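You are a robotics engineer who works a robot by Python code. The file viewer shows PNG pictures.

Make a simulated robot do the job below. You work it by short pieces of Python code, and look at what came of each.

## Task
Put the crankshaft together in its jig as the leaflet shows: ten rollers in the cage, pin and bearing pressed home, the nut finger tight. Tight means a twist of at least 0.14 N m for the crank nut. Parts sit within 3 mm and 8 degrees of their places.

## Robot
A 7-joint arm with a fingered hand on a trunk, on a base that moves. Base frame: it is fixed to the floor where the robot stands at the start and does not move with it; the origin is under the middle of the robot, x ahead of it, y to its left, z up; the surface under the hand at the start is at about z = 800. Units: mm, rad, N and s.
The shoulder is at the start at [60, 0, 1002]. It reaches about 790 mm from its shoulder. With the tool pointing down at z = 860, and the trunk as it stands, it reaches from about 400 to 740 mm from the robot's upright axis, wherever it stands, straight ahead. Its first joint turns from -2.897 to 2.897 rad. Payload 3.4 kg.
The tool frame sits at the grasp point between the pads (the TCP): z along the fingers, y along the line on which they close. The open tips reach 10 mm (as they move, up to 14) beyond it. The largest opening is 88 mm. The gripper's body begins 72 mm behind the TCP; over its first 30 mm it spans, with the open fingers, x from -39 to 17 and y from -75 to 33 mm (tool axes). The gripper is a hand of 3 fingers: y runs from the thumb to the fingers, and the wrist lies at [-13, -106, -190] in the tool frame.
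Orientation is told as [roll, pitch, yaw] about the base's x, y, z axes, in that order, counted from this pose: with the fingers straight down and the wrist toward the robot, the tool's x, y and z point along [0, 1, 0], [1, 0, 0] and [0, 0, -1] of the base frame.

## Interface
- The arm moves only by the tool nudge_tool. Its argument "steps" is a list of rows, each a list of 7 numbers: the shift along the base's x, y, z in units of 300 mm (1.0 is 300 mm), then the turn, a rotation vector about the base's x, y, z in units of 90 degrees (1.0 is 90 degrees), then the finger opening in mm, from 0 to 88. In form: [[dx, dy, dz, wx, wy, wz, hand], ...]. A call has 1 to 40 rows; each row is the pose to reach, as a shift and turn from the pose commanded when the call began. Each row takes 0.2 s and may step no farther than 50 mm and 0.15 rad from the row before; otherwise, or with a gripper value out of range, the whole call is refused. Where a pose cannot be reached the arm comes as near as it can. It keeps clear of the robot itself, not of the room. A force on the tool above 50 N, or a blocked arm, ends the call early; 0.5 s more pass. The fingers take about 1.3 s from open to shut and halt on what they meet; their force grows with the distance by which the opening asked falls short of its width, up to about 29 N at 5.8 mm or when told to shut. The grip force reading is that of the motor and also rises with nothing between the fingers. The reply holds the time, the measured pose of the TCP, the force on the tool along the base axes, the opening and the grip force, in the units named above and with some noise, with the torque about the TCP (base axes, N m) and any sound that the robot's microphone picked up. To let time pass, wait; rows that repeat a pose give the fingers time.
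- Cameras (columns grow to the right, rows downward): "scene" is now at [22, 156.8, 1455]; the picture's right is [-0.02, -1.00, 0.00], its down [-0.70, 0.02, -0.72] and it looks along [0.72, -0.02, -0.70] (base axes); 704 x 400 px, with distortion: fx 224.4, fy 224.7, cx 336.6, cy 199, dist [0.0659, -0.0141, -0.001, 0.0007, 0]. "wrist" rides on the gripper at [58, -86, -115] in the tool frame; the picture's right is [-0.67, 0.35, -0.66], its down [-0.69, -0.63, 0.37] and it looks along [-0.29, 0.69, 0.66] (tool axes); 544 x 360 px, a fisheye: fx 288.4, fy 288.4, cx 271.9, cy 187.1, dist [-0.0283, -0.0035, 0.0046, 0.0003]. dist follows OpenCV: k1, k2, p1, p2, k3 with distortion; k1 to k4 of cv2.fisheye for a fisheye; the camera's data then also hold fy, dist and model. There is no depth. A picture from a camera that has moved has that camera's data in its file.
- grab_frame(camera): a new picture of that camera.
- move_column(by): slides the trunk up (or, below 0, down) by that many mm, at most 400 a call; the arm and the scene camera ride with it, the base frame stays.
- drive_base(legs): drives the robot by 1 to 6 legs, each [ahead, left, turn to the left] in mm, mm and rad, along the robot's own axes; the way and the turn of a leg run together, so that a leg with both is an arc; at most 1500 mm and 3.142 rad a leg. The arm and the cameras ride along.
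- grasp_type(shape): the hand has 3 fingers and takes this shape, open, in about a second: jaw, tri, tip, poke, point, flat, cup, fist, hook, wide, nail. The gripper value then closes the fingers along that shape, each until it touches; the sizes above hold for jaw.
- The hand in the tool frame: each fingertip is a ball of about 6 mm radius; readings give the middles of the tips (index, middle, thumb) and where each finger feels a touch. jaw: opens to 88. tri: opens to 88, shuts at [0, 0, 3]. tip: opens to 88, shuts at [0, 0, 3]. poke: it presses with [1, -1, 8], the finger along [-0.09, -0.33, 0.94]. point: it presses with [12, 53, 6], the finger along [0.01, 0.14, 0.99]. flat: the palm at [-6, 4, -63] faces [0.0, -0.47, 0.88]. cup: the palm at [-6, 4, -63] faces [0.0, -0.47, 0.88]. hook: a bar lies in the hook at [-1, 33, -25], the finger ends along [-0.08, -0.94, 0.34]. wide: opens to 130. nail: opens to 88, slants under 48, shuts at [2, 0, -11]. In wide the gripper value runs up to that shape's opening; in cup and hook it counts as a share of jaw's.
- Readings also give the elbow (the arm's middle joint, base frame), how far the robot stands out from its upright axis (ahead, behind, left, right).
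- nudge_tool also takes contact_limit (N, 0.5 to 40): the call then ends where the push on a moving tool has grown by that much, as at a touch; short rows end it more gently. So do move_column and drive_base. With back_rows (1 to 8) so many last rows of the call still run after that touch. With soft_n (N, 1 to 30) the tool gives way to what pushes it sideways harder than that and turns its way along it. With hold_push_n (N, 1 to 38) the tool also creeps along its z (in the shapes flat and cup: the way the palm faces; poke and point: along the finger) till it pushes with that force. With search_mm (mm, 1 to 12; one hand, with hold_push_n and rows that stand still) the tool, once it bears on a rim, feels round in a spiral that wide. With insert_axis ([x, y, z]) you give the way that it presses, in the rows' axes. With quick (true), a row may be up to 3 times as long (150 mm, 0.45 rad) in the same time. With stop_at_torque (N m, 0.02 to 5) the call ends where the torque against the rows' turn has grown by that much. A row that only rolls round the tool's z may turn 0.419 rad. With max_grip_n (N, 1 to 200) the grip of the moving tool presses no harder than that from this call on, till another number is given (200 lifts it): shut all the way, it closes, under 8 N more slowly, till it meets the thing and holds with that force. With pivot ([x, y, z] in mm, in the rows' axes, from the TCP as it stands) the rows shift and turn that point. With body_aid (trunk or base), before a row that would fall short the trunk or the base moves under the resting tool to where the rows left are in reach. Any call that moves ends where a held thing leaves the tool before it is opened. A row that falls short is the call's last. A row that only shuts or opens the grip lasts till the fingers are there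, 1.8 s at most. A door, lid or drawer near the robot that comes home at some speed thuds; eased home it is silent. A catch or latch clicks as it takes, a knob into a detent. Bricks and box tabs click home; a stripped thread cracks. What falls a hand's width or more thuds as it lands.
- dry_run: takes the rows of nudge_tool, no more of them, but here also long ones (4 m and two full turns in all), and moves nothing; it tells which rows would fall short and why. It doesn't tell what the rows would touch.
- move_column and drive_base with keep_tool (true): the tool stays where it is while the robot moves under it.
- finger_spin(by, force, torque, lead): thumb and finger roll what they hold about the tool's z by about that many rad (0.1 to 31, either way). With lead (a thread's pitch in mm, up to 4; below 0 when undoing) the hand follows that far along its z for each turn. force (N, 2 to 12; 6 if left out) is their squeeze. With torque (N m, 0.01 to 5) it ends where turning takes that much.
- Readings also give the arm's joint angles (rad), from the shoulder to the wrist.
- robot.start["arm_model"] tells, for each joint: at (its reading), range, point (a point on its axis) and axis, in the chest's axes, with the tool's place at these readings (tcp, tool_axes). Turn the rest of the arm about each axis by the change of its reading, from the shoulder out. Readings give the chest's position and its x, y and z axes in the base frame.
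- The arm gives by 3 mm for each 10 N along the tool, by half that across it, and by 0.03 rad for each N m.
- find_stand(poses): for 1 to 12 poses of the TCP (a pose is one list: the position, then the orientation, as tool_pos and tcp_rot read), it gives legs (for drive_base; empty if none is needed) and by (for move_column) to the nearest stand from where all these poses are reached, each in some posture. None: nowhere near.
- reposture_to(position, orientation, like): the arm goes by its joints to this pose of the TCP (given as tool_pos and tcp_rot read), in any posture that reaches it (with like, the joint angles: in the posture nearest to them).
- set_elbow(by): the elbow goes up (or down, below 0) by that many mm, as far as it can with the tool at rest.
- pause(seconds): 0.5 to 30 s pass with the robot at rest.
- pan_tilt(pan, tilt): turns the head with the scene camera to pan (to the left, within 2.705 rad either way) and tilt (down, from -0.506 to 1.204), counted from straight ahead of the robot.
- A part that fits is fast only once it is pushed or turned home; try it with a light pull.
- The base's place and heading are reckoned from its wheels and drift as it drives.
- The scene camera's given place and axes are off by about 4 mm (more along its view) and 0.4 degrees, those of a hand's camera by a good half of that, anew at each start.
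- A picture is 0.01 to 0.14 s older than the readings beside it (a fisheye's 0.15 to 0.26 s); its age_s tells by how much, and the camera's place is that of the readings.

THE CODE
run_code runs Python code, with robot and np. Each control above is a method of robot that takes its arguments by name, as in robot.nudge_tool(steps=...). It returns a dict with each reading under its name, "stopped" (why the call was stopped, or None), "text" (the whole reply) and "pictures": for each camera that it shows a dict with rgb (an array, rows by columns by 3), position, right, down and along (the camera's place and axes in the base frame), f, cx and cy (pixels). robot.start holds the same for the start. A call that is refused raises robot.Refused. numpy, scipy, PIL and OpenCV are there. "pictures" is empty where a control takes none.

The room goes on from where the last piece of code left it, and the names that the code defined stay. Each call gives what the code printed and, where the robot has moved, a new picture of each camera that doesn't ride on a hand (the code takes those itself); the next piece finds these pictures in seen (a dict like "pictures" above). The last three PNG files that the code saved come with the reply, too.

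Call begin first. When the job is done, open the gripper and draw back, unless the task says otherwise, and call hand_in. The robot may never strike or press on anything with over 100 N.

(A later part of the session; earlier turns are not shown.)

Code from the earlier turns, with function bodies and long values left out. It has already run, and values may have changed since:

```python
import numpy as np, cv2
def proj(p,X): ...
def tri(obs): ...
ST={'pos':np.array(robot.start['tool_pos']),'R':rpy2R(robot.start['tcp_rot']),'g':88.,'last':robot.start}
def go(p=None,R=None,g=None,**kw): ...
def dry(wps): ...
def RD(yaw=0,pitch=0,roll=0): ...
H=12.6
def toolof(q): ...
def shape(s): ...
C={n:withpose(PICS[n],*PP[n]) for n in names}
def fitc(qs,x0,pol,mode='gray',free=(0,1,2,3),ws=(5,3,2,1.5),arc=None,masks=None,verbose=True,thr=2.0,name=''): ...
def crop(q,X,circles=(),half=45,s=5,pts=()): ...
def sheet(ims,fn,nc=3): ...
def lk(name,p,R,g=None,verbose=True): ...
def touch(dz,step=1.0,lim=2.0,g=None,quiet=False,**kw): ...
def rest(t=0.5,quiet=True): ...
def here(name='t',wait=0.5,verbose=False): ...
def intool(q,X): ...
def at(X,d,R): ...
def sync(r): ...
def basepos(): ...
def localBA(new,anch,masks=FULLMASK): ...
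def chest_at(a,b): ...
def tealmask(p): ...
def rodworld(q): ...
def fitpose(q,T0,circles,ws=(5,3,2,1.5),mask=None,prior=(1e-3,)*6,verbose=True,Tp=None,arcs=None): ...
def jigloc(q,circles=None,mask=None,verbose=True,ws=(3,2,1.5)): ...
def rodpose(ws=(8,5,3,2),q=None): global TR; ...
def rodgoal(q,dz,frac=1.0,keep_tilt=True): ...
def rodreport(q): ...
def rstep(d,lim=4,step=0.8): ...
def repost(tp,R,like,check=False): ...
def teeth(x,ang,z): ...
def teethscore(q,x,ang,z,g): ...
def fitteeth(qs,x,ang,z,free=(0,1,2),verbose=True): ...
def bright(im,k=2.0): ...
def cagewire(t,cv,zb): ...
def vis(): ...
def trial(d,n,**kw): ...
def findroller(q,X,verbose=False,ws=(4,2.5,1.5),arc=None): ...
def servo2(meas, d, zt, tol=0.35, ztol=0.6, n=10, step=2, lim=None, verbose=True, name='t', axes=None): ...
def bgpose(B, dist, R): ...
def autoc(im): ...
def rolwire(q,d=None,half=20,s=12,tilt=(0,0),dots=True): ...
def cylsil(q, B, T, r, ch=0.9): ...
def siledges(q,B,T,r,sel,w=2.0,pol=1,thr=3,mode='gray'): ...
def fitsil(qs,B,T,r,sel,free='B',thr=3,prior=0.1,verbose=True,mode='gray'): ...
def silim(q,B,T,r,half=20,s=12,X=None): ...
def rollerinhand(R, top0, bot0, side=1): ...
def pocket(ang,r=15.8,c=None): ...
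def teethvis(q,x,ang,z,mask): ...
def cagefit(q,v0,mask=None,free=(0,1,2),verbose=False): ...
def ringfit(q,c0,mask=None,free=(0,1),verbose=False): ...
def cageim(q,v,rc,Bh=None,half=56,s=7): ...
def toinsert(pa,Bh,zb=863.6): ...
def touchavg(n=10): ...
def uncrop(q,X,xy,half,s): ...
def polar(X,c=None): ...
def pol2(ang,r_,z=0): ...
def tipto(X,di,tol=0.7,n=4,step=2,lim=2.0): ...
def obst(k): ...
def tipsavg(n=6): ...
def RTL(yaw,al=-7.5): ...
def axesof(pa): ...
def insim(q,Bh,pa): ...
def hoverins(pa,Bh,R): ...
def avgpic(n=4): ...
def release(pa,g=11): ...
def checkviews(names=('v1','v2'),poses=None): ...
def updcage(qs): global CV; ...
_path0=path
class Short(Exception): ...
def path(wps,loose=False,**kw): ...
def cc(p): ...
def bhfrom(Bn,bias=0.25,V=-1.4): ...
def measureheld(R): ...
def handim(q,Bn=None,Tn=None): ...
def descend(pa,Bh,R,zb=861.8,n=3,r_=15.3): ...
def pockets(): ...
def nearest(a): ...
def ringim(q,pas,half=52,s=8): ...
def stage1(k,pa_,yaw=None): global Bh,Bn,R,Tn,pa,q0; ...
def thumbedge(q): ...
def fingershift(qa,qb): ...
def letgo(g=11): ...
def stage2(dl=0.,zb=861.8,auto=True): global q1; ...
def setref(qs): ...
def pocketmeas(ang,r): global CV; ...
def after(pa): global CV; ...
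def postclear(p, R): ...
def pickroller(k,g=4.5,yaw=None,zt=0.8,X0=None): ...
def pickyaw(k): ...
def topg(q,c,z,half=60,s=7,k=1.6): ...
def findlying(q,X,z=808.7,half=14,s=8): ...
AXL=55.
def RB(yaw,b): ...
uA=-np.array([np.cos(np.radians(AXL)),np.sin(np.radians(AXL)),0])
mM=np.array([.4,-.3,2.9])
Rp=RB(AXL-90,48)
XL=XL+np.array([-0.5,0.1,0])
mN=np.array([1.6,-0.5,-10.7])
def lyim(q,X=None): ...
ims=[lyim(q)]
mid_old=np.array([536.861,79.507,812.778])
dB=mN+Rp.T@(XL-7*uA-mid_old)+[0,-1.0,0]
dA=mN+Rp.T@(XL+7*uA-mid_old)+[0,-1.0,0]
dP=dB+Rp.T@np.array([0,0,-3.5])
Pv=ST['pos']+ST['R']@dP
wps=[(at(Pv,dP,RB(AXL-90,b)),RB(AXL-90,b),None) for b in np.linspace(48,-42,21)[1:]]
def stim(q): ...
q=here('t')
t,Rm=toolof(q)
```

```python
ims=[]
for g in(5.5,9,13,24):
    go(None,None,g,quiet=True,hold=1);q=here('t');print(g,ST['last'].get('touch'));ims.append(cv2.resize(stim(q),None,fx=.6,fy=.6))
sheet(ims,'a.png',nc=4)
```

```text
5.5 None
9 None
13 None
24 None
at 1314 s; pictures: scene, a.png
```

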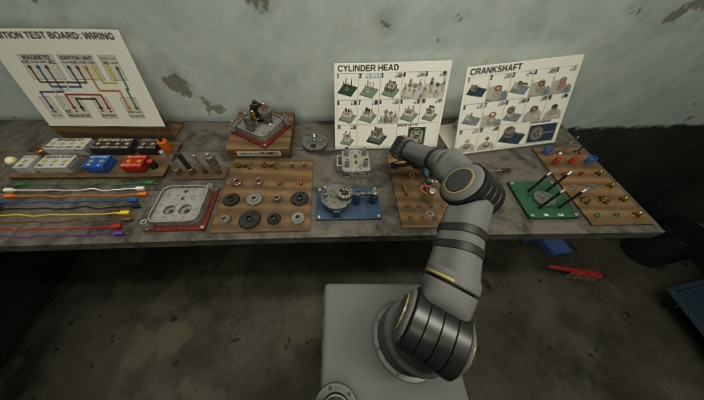

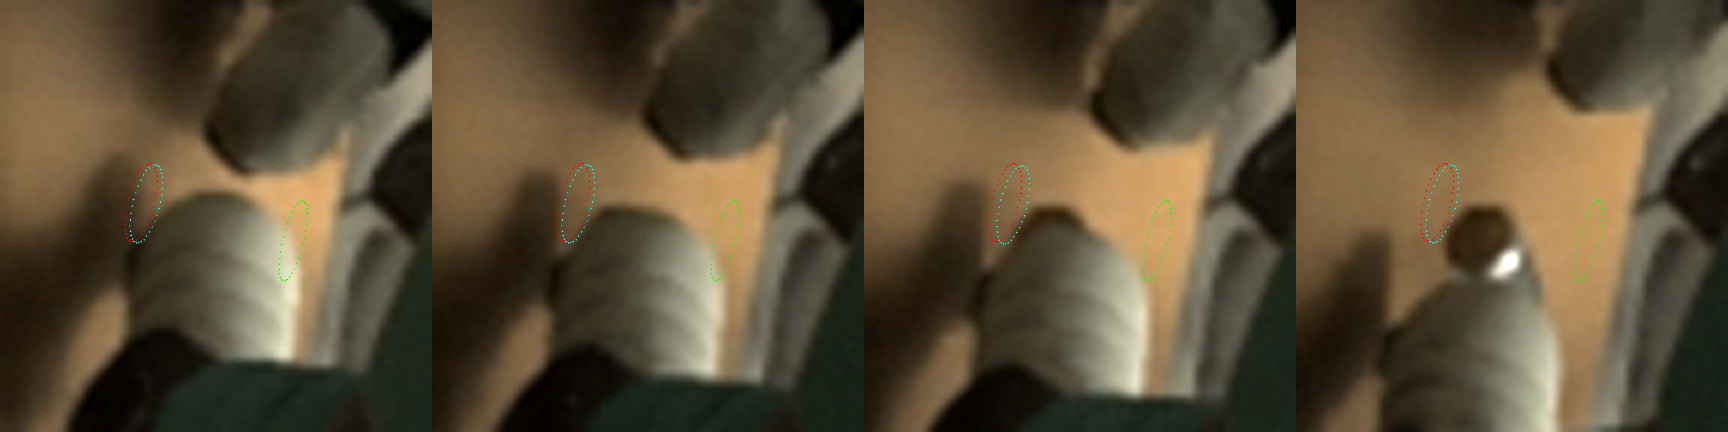

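```python
go(ST['pos']+[0,0,20]+ST['R']@[0,0,-10],quiet=True,step=5)
path([(ST['pos']+[0,0,50],None,None),(np.array([560,70,900]),RD(-25),None)],quiet=True,step=15,astep=0.09)
here('w2');print(ST['last']['joint angles'])
lk('w1',[560,60,905],RD(H));lk('w3',[525,40,860],RD(H))
for k in('w1','w2'):print(findlying(C[k],[540,83],half=25))
sheet([topg(C[k],[530,70],808.7,half=45,s=9) for k in('w2','w3')],'a.png',nc=2)
```

```text
[1.19, 0.909, 1.176, 1.578, 1.669, -0.855, -2.056]
loc 387 [ 0.636  0.27  -0.981 -0.209  1.652  0.385] 0.18
!! short 60.833469633246814 ['out of reach, approached as far as the arm can'] ['row 1 (row 1: joint 7 at its end (1 is at the shoulder); short by 31.0 mm and 0.017 rad)'] [1.353, 1.637, 1.822, 1.485, 1.396, -1.164, -3.011]
Traceback (most recent call last):
  File "code15", line 9, in look
    r=goc(p,R,g,quiet=quiet);r=robot.pause(seconds=0.5);ST['last']=r
  File "code51", line 13, in goc
    r=go(p,R,g,**kw)
  File "code3", line 32, in go
    def go(p=None,R=None,g=None,**kw): return path([(p,R,g)],**kw)
                                              ~~~~^^^^^^^^^^^^^^^^
  File "code124", line 8, in path
    print('!! short',dv,sh,[r[k] for k in sh],r['joint angles']);sync(r);raise Short()
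                                                                         ^^^^^^^^^^^^^
Short
at 1323 s; pictures: scene
```

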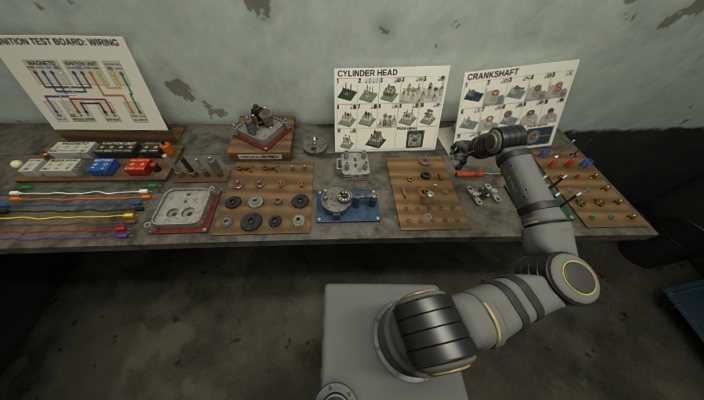

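```python
print(ST['pos'],ST['last']['text'][:200])
r=_path0([(ST['pos']+[0,0,60],RD(0),None),(np.array([540,70,1020]),RD(-15),None)],quiet=True,step=25,astep=0.1);print(r['tool_pos'],ST['pos'],r['joint angles'],[k for k in r if 'reach' in k]);sync(r)
repost([540,70,1020],RD(0),[0.5,0.24,-0.05,1.65,0.45,0.73,-0.75],check=True)
```

```text
[558.557  60.077 906.6  ] clock: 1323.0
tool_pos: [559.1, 62.7, 906.6]
tcp_rot: [-0.004, -0.011, 0.202]
ft_force: [-0.3, 0.8, -0.1]
ft_torque: [-0.01, 0.05, -0.04]
finger_gap: 23.7
grip_force: 0.1
shape: nail
fingertips: [[1.9
[543.8, 75.0, 1019.4] [ 540.   70. 1020.] [1.304, 1.332, 1.883, 1.504, 1.37, -1.398, -2.428] []
q1 [ 0.417  0.372 -0.122  1.481  0.358  0.696 -0.514] 0.02 zmin 962.5136141464646 a max 691.5397777888962
not moved
at 1325 s; pictures: scene
```

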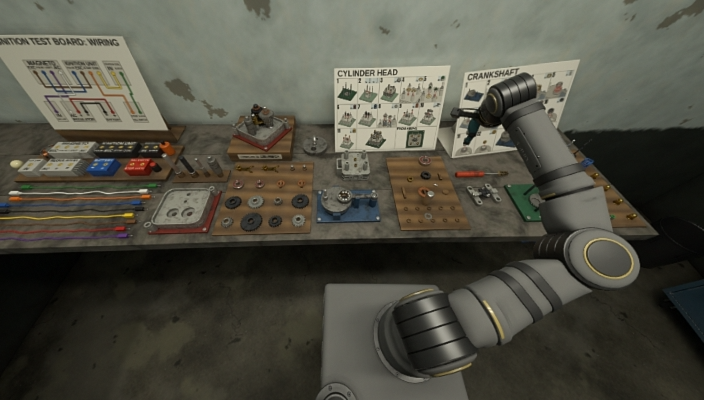

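```python
go([470,80,1070],RD(-15),quiet=True,step=30)
NOM=[0.5,0.24,-0.05,1.65,0.45,0.73,-0.75]
r=repost([500,90,1060],RD(0),NOM)
if r is not None:
    go([540,60,930],RD(H),quiet=True,step=30)
    lk('w3',[525,40,860],RD(H));lk('w4',[550,25,865],RD(-25))
    for k in('w1','w2','w4'):print(findlying(C[k],[540,83],half=25))
    sheet([topg(C[k],[530,70],808.7,half=45,s=9) for k in('w2','w3')],'a.png',nc=2)
```

```text
q1 [ 0.417  0.176 -0.087  1.606  0.276  0.752 -0.432] 0.02 zmin 985.6130268582413 a max 664.8712304544216
stopped=None | clock=1329.7 | tool_pos=[500.0, 92.3, 1062.2] | tcp_rot=[-0.003, -0.006, 0.002] | ft_force=[0.5, -1.2, 0.6] | ft_torque=[-0.02, 0.0, -0.02] | finger_gap=23.6 | grip_force=0.1 
[0.506, 0.173, 0.01, 1.616, 0.253, 0.738, -0.422]
loc 239 [ 0.437 -0.056 -1.123  0.183  1.196  0.161] 0.2
loc 70 [ 2.593  2.819  0.641 -0.639  0.017  1.989] 0.33
(array([541.439,  82.802, 808.7  ]), np.float64(68.9531102492985), array([13.5,  5.7]))
(array([540.848,  82.044, 808.7  ]), np.float64(69.55452652631308), array([13.9,  5.5]))
(array([541.166,  82.837, 808.7  ]), np.float64(69.44011363671638), array([13.8,  5.8]))
at 1335 s; pictures: scene, a.png
```

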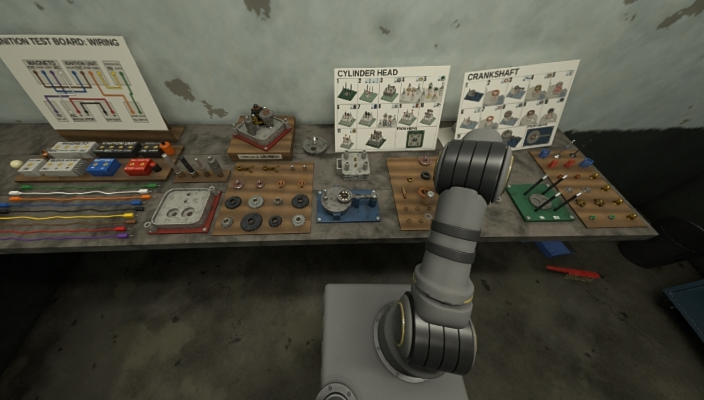

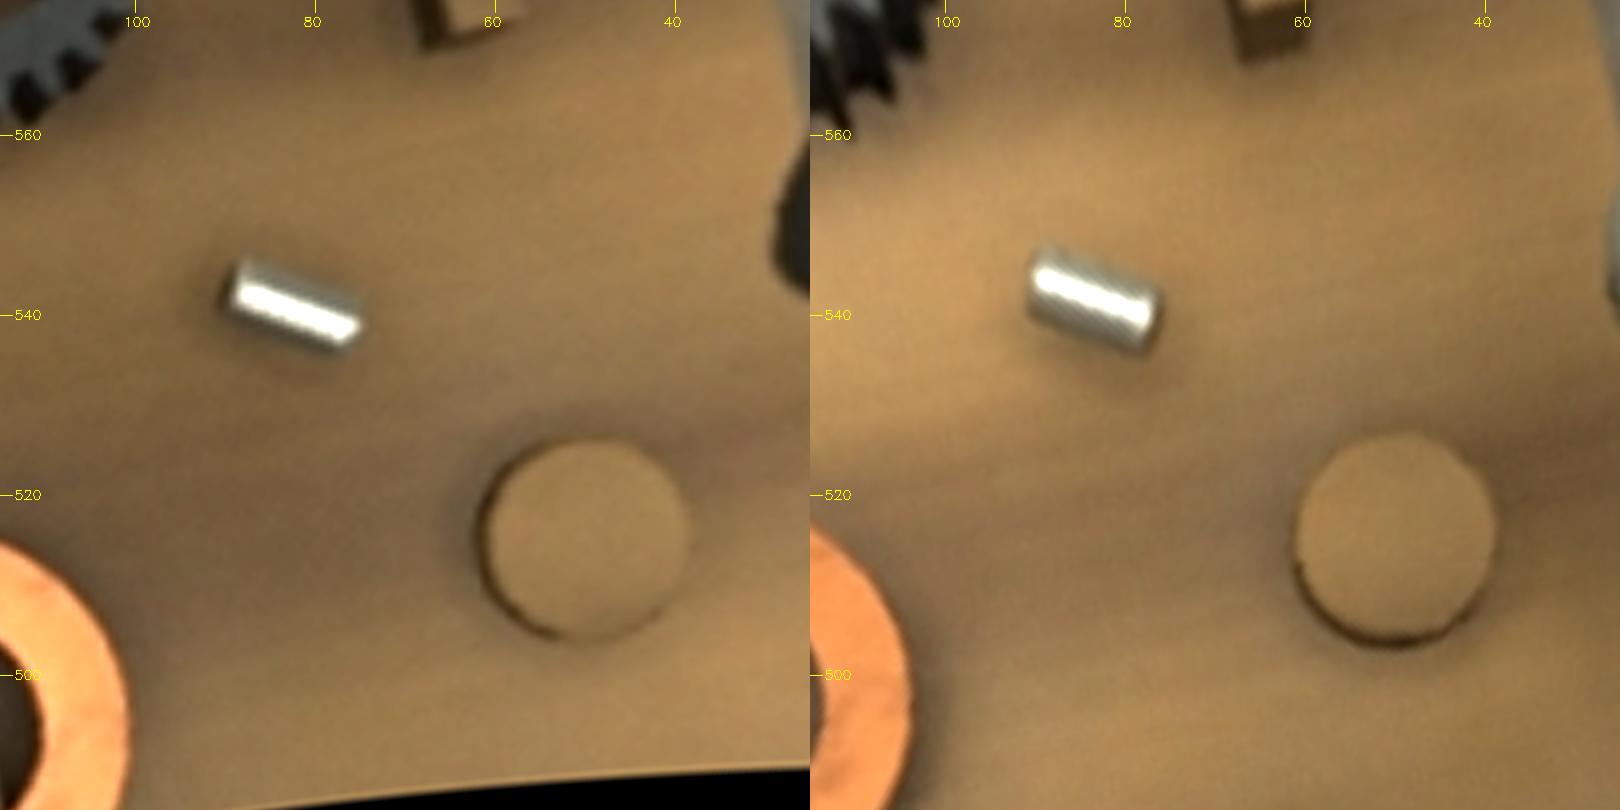

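```python
go([520,40,930],RD(H),quiet=True,step=30)
lk('s1',[490,20,930],RD(H));lk('s2',[450,0,930],RD(-15))
sheet([topg(C[k],[440,50],810.5,half=85,s=5) for k in('s1','s2')],'a.png',nc=2)
```

```text
loc 344 [ 1.848 -0.375  1.339 -0.122  0.793  0.771] 0.19
loc 156 [-0.378  2.642 -0.782 -0.159  0.044  2.702] 0.37
at 1339 s; pictures: scene, a.png
```

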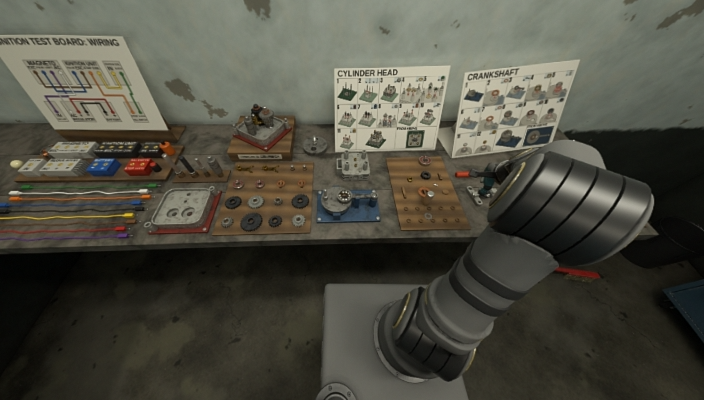

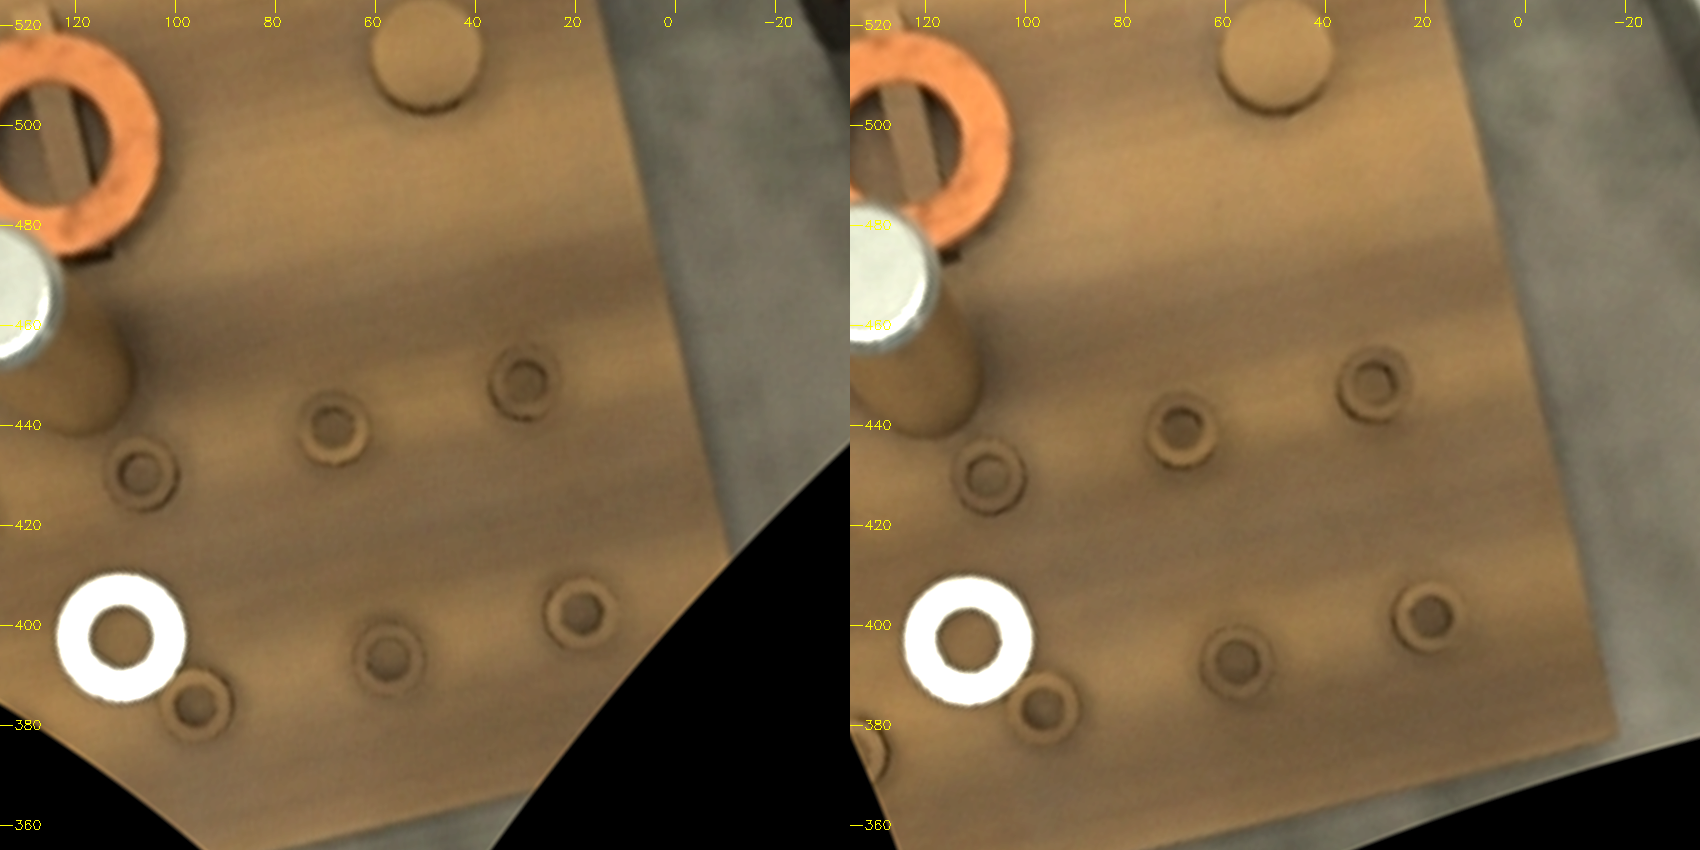

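```python
S1=np.array([448.6,30.2,810.5])
XL=np.array([540.9,82.4,808.7]);AXL=69.4;ux=np.array([np.cos(np.radians(AXL)),np.sin(np.radians(AXL)),0]);uA=ux
R=RD(AXL-90);G=XL+2.3*ux
path([(np.r_[G[:2],915],R,18),(np.r_[G[:2],825],R,18)],quiet=True,step=25)
q=here('t');print(findlying(q,XL))
q,X,e,ok=servo2(lambda q:G,mN,806,tol=0.5,ztol=1,n=6,step=3,lim=2.5);im0=lyim(q)
r=touch(7,step=0.8,lim=2.0,quiet=True);q=here('t');t,Rm=toolof(q);print('mid',t+Rm@mN,'G',G,ST['last'].get('touch'),ST['last']['mean force'],ST['last']['joint angles'])
sheet([im0,lyim(q)],'a.png',nc=2)
Rs=RB(-15,64)
dry([(ST['pos']+[0,0,40],None,None),(S1+[0,0,45],RD(-15),None),(S1+[0,0,30],RB(-15,30),None),(S1+[0,0,25],Rs,None),(S1+[0,0,4],Rs,None)])
```

```text
(array([538.081,  75.895, 808.7  ]), np.float64(15.908591798605556), array([20.4, 16.6]))
  err [ -1.78  -2.85 -17.87];  err [ 0.96 -0.99  1.08];  err [ 0.74 -0.27 -0.33];  err [-0.32  0.52  0.32];  err [-0.34  0.46  0.49];  err [ 1.06  0.17 -0.48];  err [-0.09 -0.22  0.32]; ok
stopped=stopped in row 8: the force on the tool changed by as much as was asked; the commanded pose now lies on the row's line, as far along as the tool got | clock=1352.6 | tool_pos=[542.0, 83.7, 800.8] | tcp_rot=[0.005, 0.004, -0.354] | ft_force=[-0.4, -1.1, 1.3] | ft_torque=[0.01, 0.0, 0.02] | finger_gap=18.2 | grip_force=0.1 {'touch': [[4.5, 11.8, -4.8], None, None], "joints allow a turn about the tool's z of": [1.745, -1.745], 'stopped in row 8': "the force on the tool changed by as much as was asked; the commanded pose now lies on the row's line, as far along as the tool got"}
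mid [541.435  84.021 812.254] G [541.709  84.553 808.7  ] [[5.4, 11.9, -3.4], None, None] [0.25, -0.26, 1.67] [0.213, 0.735, -0.234, 1.71, 0.319, 0.084, -0.082]
every row is in reach
fingertips at the last pose, as now bent (base frame): [[462.0, 21.0, 821.0], [437.0, -4.0, 826.0], [432.0, 28.0, 822.0]]
at 1353 s; pictures: scene, a.png
```

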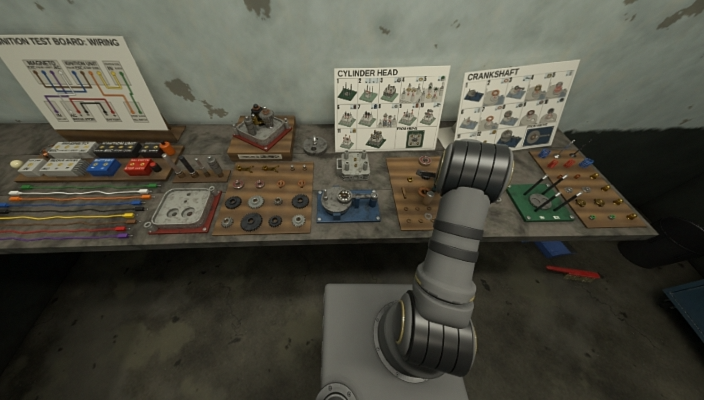

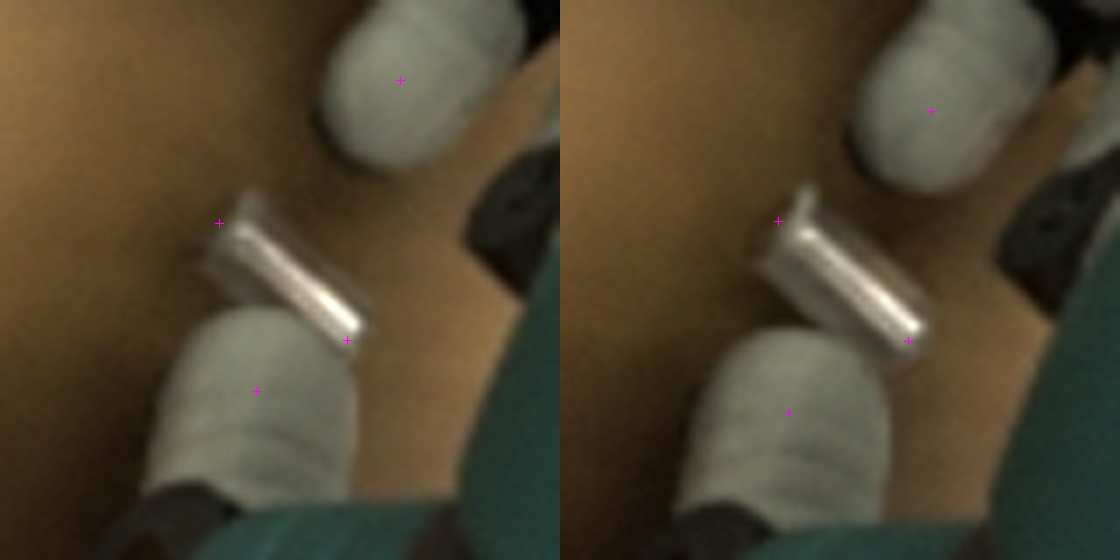

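```python
r=go(None,None,0,max_grip_n=4,hold_push_n=3,hold=6,quiet=True);tipsavg(1)
q=here('t');ims=[lyim(q)];t,Rm=toolof(q);print('mid',t+Rm@mN)
r=go(ST['pos']+[0,0,6],step=2,quiet=True);tipsavg(2);q=here('t');ims.append(lyim(q))
rest(5);tipsavg(3);q=here('t');ims.append(lyim(q));t,Rm=toolof(q);print('mid',t+Rm@mN)
sheet(ims,'a.png',nc=3)
```

```text
tips [[3.7, 5.3, -9.8], [1.7, -9.5, -12.2]] touch [[3.6, 3.4, -6.5], [2.1, -4.9, -9.6]] gap 1.4 grip 4.0
mid [541.507  83.677 812.127]
tips [[4.1, 4.3, -9.7], [1.7, -9.5, -12.2]] touch [[2.4, 1.1, -7.8], [1.9, -4.6, -9.3]] gap 0.9 grip 3.8
tips [[4.1, 4.3, -9.7], [1.7, -9.5, -12.2]] touch [[3.0, 0.7, -8.1], [2.2, -5.0, -9.2]] gap 0.9 grip 3.8
mid [540.541  84.072 817.115]
at 1367 s; pictures: scene, a.png
```

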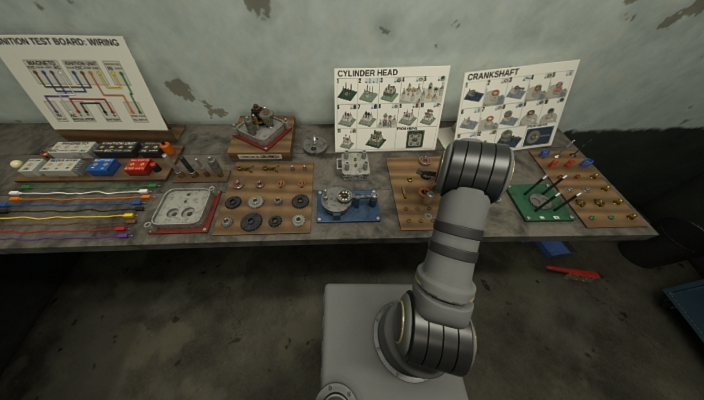

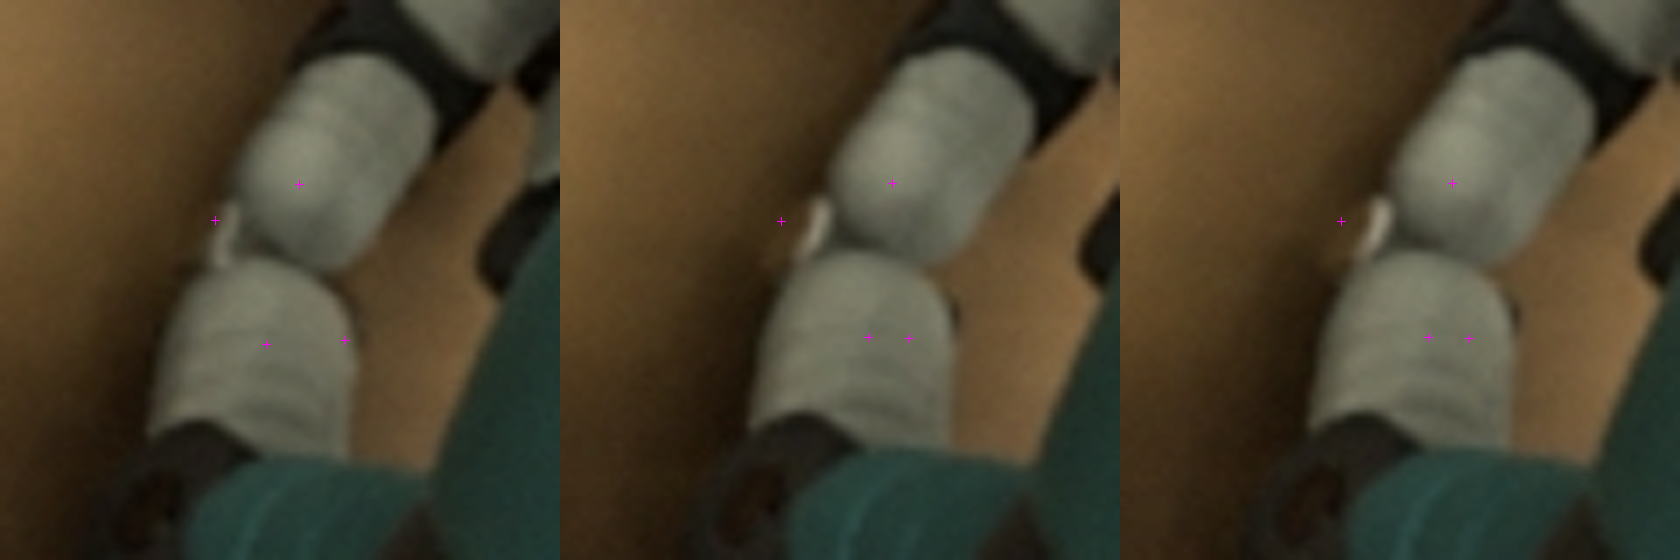

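```python
dA=np.array([5.6,-2.0,-7.0]);dB=np.array([-8.4,-2.0,-7.0])
Rs=RB(-15,64)
path([(np.r_[ST['pos'][:2],826],None,None),(np.array([470,42,828]),RD(-15),None)],quiet=True,step=12)
wps=[(np.array([470,42,828])+(np.array([452,36,842])-[470,42,828])*min(1,b/30),RB(-15,b),None) for b in np.linspace(0,64,17)[1:]]
r=path(wps,quiet=True,astep=0.1,hold=1);print(r['joint angles'],r['elbow']);tipsavg(2)
q=here('t');t,Rm=toolof(q);print('B',t+Rm@dB,q['nloc'])
def cyl3(A,B,r=3.5,n=24):
    u=(A-B)/np.linalg.norm(A-B);a=np.cross(u,[0,1,0.1]);a/=np.linalg.norm(a);b=np.cross(u,a);th=np.linspace(0,2*np.pi,n,endpoint=False)[:,None]
    return [P+r*(np.cos(th)*a+np.sin(th)*b) for P in(A,B)]
def heldim(q,X=None,half=30,s=12,k=1.7,extra=()):
    t,Rm=toolof(q);A=t+Rm@dA;B=t+Rm@dB;X=(A+B)/2 if X is None else X
    im=bright(crop(q,X,[[*S1,4.3],[*S1,7.7]],half=half,s=s),k).copy();c=np.round(proj(q,np.array(X,float)))
    for P,col in zip(cyl3(A,B),[(0,255,255),(255,0,255)]):
        for a in (proj(q,P)-c+half+.5)*s-.5:cv2.circle(im,(int(round(a[0])),int(round(a[1]))),1,col,-1)
    return im
sheet([heldim(q),heldim(q,S1+[0,0,12],half=60,s=6)],'a.png',nc=2)
```

```text
[1.857, 1.398, 1.08, 1.73, 0.234, 0.56, -0.67] [29.2, -72.4, 1059.7]
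tips [[3.2, 3.3, -9.7], [2.7, -8.4, -10.8]] touch [[0.1, 1.2, -6.6], [1.0, -5.8, -5.0]] gap 0.1 grip 3.6
B [446.824  27.469 837.102] 447
at 1375 s; pictures: scene, a.png
```

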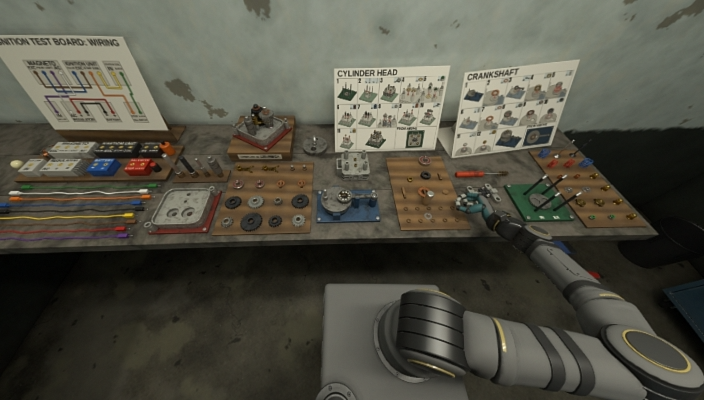

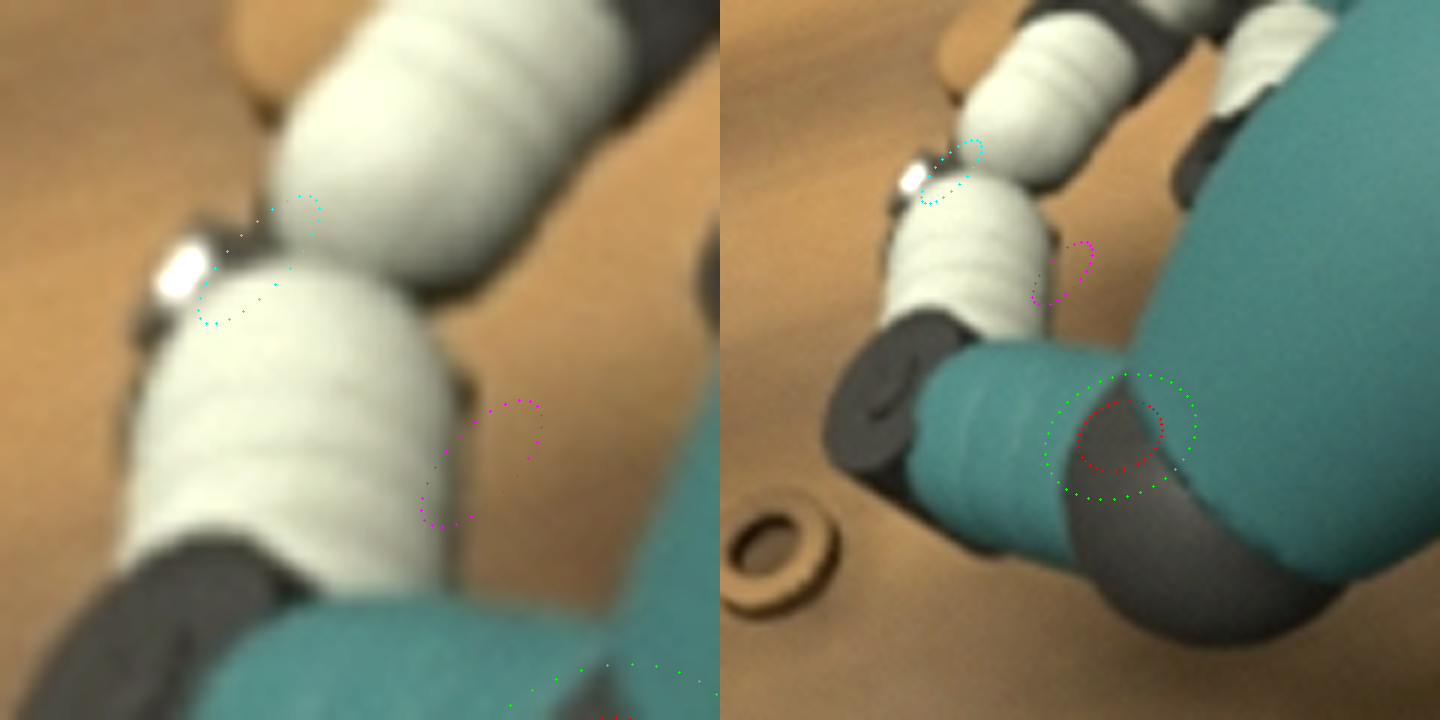

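```python
x=fitc([C['s1'],C['s2']],[*S1[:2],810.3,4.3],1,'gray',free=(0,1,3),ws=(3,2,1.5),thr=1.5)
if np.linalg.norm(x[:2]-S1[:2])<1:S1=np.r_[x[:2],810.3]
dA=np.array([7.5,-2.3,-4.7]);dB=np.array([-6.5,-2.3,-4.7]);ims=[heldim(q)]
up=Rs[:,0];print(up)
def feed(depth,tol,n):
    P=S1-up*depth/up[2]
    return servo2(lambda q:P,dB,P[2]-(Rs@dB)[2],tol=tol,ztol=0.6,n=n,step=2,lim=2.5)
q,X,e,ok=feed(-8,1.0,4);print(ST['last'].get('touch'))
if ok:q,X,e,ok=feed(-2.6,0.45,10);print(ST['last'].get('touch'));ims.append(heldim(q))
sheet(ims,'a.png',nc=2)
```

```text
[448.49   29.843 810.3     4.602] n 144 med 0.13
[0.113 0.423 0.899]
  err [  2.49   3.18 -19.75];  err [ 0.58  0.03 -0.18]; ok
[[1.3, -0.4, -6.1], None, [-0.6, -5.8, -5.7]]
  err [-0.2  -2.65 -5.37];  err [-0.1  -0.68 -1.43];  err [-0.27 -0.13 -0.16]; ok
[[1.5, 0.0, -5.8], None, [0.2, -6.0, -5.0]]
at 1382 s; pictures: scene, a.png
```

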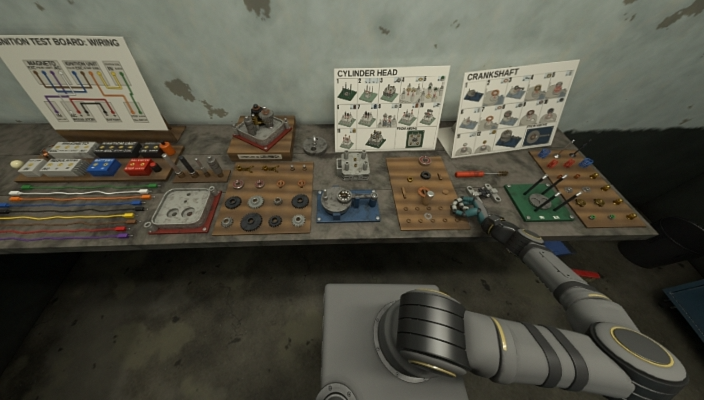

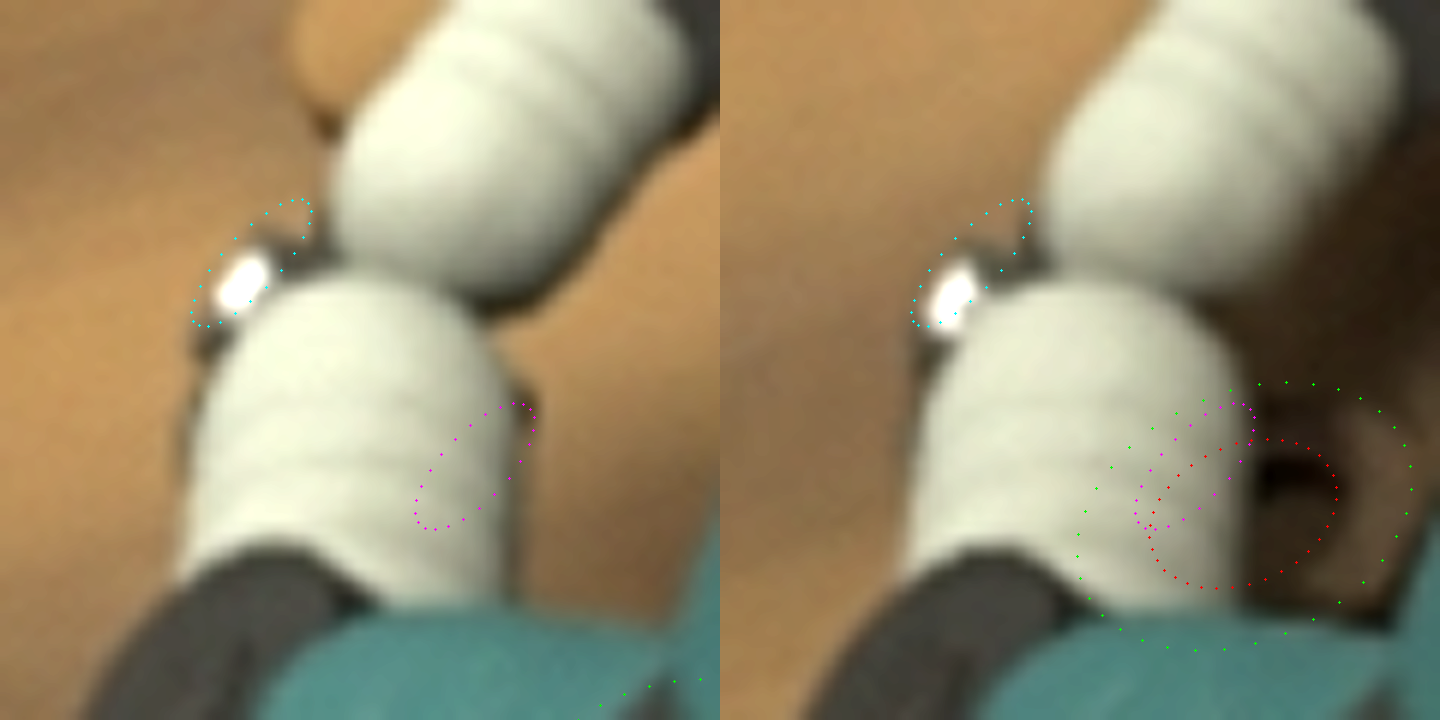

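```python
dA[1]=dB[1]=-2.7
q,X,e,ok=feed(2.3,0.9,1);print(ST['last'].get('touch'),ST['last']['mean force']);ims=[heldim(q)]
sheet(ims,'a.png',nc=1)
```

```text
err [-0.25 -2.68 -4.94];  err [-0.45  0.72  0.05]; ok
[[0.4, 1.4, -6.0], None, [0.6, -5.7, -5.8]] [-0.04, 0.0, 0.16]
at 1384 s; pictures: scene, a.png
```

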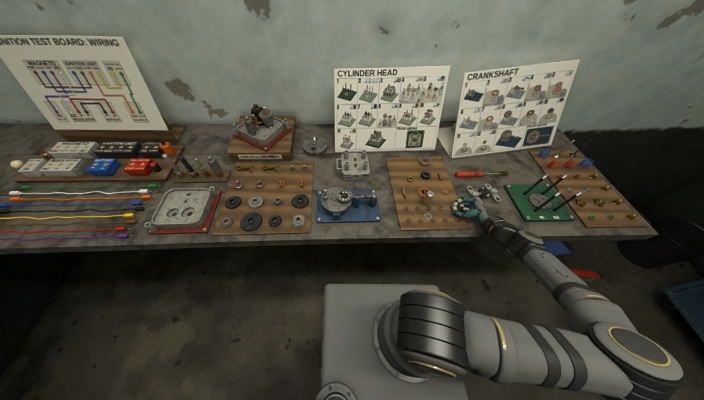

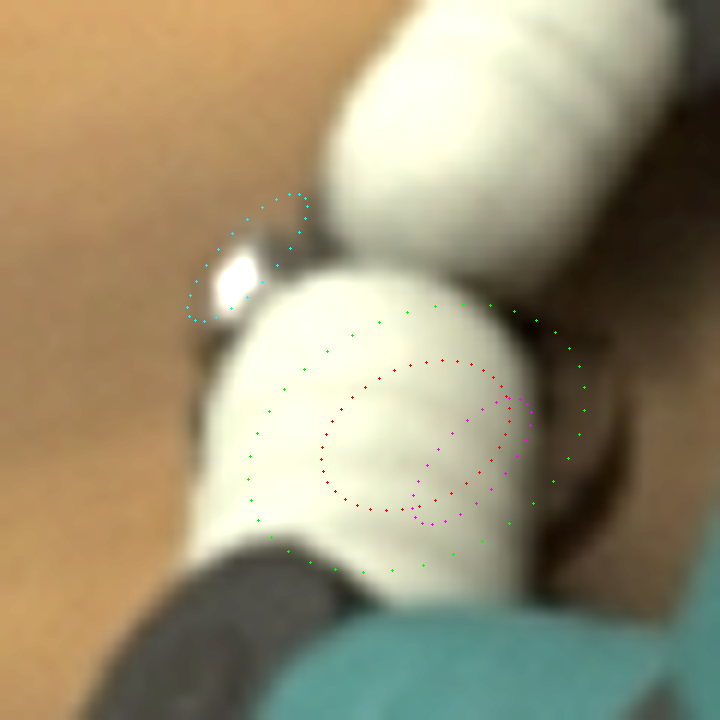

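```python
q,X,e,ok=feed(3.2,1.0,1);print(ST['last'].get('touch'),ST['last']['mean force'])
ims=[]
for g in(4.5,9,14,26):
    go(None,None,g,quiet=True,hold=1);q=here('t');print(g,ST['last'].get('touch'));ims.append(heldim(q,s=7))
sheet(ims,'a.png',nc=4)
```

```text
err [-0.2  -0.06 -0.85];stopped=stopped in row 1: the force on the tool changed by as much as was asked; the commanded pose now lies on the row's line, as far along as the tool got | clock=1385.4 | tool_pos=[454.5, 34.5, 810.3] | tcp_rot=[1.112, 0.0, -0.263] | ft_force=[2.2, 0.3, 2.1] | ft_torque=[-0.03, 0.0, 0.04] | finger_gap=1.1 | grip_force=3.9 {'touch': [[1.0, 1.4, -7.0], None, [1.1, -5.2, -7.4]], "joints allow a turn about the tool's z of": [2.443, -1.396], 'stopped in row 1': "the force on the tool changed by as much as was asked; the commanded pose now lies on the row's line, as far along as the tool got"}
 stopped [-0.101  0.344 -0.159]
[[0.2, 1.0, -6.0], None, [1.2, -4.7, -7.0]] [0.98, 0.81, 1.35]
4.5 [None, None, [-0.5, -5.1, -5.3]]
9 None
14 None
26 None
at 1391 s; pictures: scene, a.png
```

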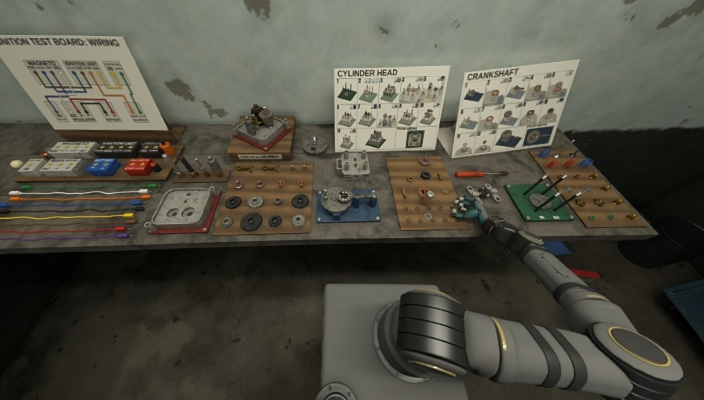

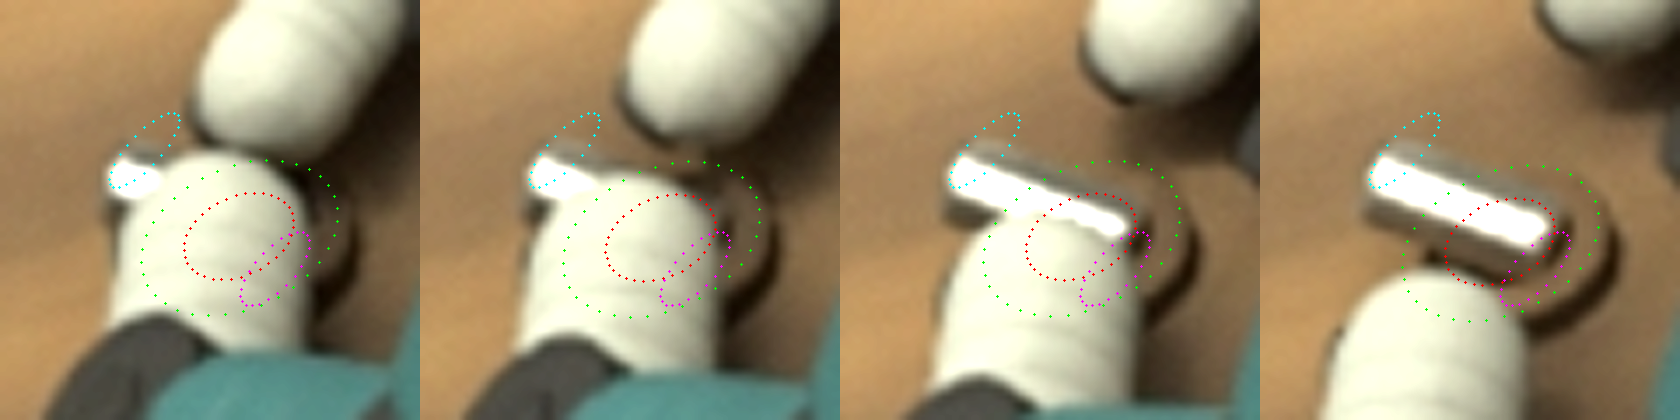

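```python
C['u0']=q
go(ST['pos']+[0,0,14]+ST['R']@[0,0,-8],quiet=True,step=3)
go(ST['pos']+[0,0,30],quiet=True,step=8)
wps=[(ST['pos']+np.array([10,-10,10])*(64-b)/64,RB(-15,b),None) for b in np.linspace(64,0,14)[1:]]
r=path(wps,quiet=True,astep=0.1);print(r['joint angles'])
lk('u1',[480,0,865],RD(-15));lk('u2',[470,25,860],RD(25));print(ST['last']['joint angles'])
Xc=S1+[0,0,3]
sheet([bright(crop(C[k],Xc,[[*S1,4.6]],half=24,s=12),1.6) for k in('u0','u1','u2')],'a.png',nc=3)
```

```text
[0.937, 0.415, 0.33, 1.986, -0.03, 0.129, -0.173]
loc 55 [ 0.008  3.022 -2.94  -0.284  2.29   0.6  ] 0.44
loc 322 [ 0.424 -1.79   0.34   0.148  1.544  0.379] 0.19
[1.484, 0.805, 0.942, 1.754, -0.143, 0.485, -0.948]
at 1401 s; pictures: scene, a.png
```

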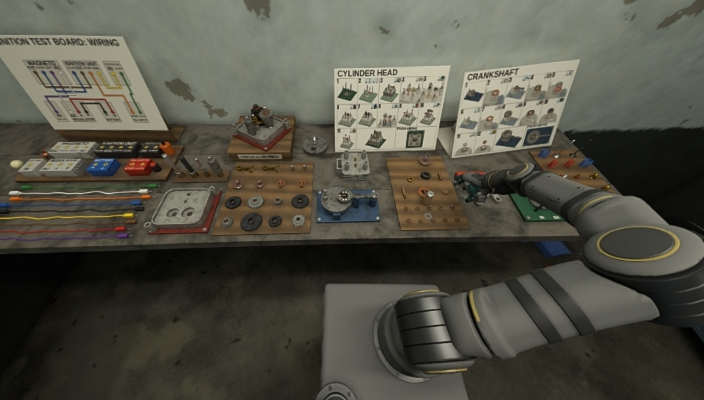

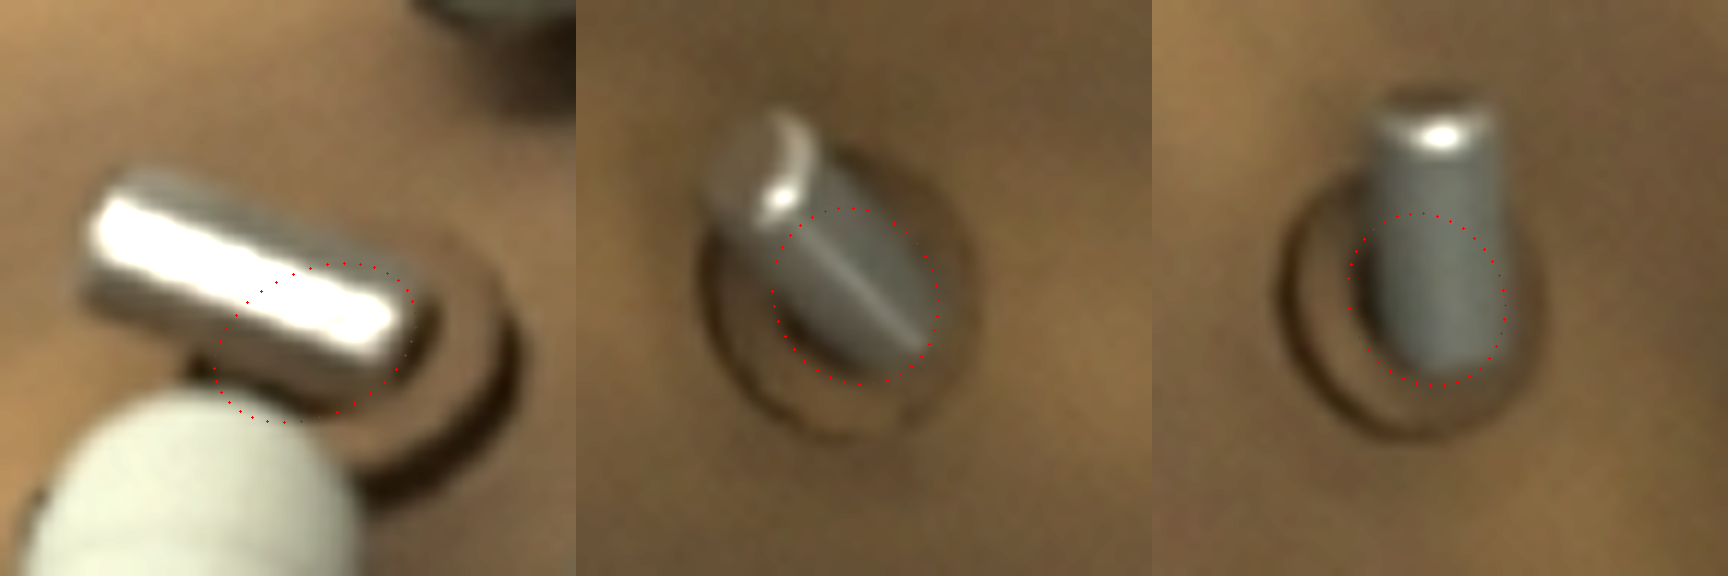

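```python
obs=[(C[k],uncrop(C[k],Xc,xy,24,12)) for k,xy in zip(['u0','u1','u2'],[(110,232),(183,170),(285,112)])]
T,res=tri(obs);print(T,res,T-S1)
obs=[(C[k],uncrop(C[k],Xc,xy,24,12)) for k,xy in zip(['u0','u1','u2'],[(385,330),(305,325),(290,345)])]
B,res=tri(obs);print(B,res,B-S1,np.linalg.norm(T-B),(T-B)/np.linalg.norm(T-B))
```

```text
[451.548  38.121 815.587] [array([-0.4,  0.2]), array([ 0.1, -0.3]), array([0. , 0.4])] [3.058 8.279 5.287]
[448.282  27.286 809.743] [array([-1. ,  1.3]), array([ 1.1, -0.5]), array([0.1, 0. ])] [-0.208 -2.557 -0.557] 12.736842757603934 [0.256 0.851 0.459]
at 1401 s; pictures: none, as the robot has not moved
```

```python
go(ST['pos']+[0,0,30],quiet=True);shape('tip');go(None,None,17,quiet=True)
AZ=71.;uz=np.array([np.cos(np.radians(AZ)),np.sin(np.radians(AZ)),0]);Z=np.array([0,0,1.])
RT_=T.copy();ur=uz*np.cos(np.radians(28))+Z*np.sin(np.radians(28));RB_=RT_-14*ur
Rp=RB(AZ-90,-22);G=RT_-uz*3.1;G[2]=816.0;print(G,RB_-S1)
p1=at(G,mM,Rp)
path([(p1+[0,-15,70],RB(AZ-90,0),None),(p1+[0,0,45],Rp,None),(p1+[0,0,18],Rp,None)],quiet=True,step=10,astep=0.08,contact_limit=4.)
print(ST['last']['joint angles'],intool(here('t'),[449.4,119.7-12,863.6]))
def sim2(q,A,B,half=34,s=10,k=1.7):
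    X=(A+B)/2;im=bright(crop(q,X,[[*S1,4.5],[*S1,7.7]],half=half,s=s),k).copy();c=np.round(proj(q,X))
    for P,col in zip(cyl3(A,B),[(0,255,255),(255,0,255)]):
        for a in (proj(q,P)-c+half+.5)*s-.5:cv2.circle(im,(int(round(a[0])),int(round(a[1]))),1,col,-1)
    return im
im0=sim2(C['t'],RT_,RB_)
q,X,e,ok=servo2(lambda q:G,mM,p1[2]+6,tol=0.6,ztol=1,n=5,step=3,lim=2.5);print(q['nloc'])
sheet([im0,sim2(q,RT_,RB_)],'a.png',nc=2)
```

```text
[450.539  35.19  816.   ] [-0.966 -3.409 -1.286]
[-0.372, 0.642, -0.841, 2.059, -0.506, 0.059, 0.691] [ 50.262 -24.588 -48.793]
  err [ -0.24  -2.76 -12.43];  err [-0.28 -0.57  0.44];  err [-0.14  0.14  0.26]; ok
31
at 1414 s; pictures: scene, a.png
```

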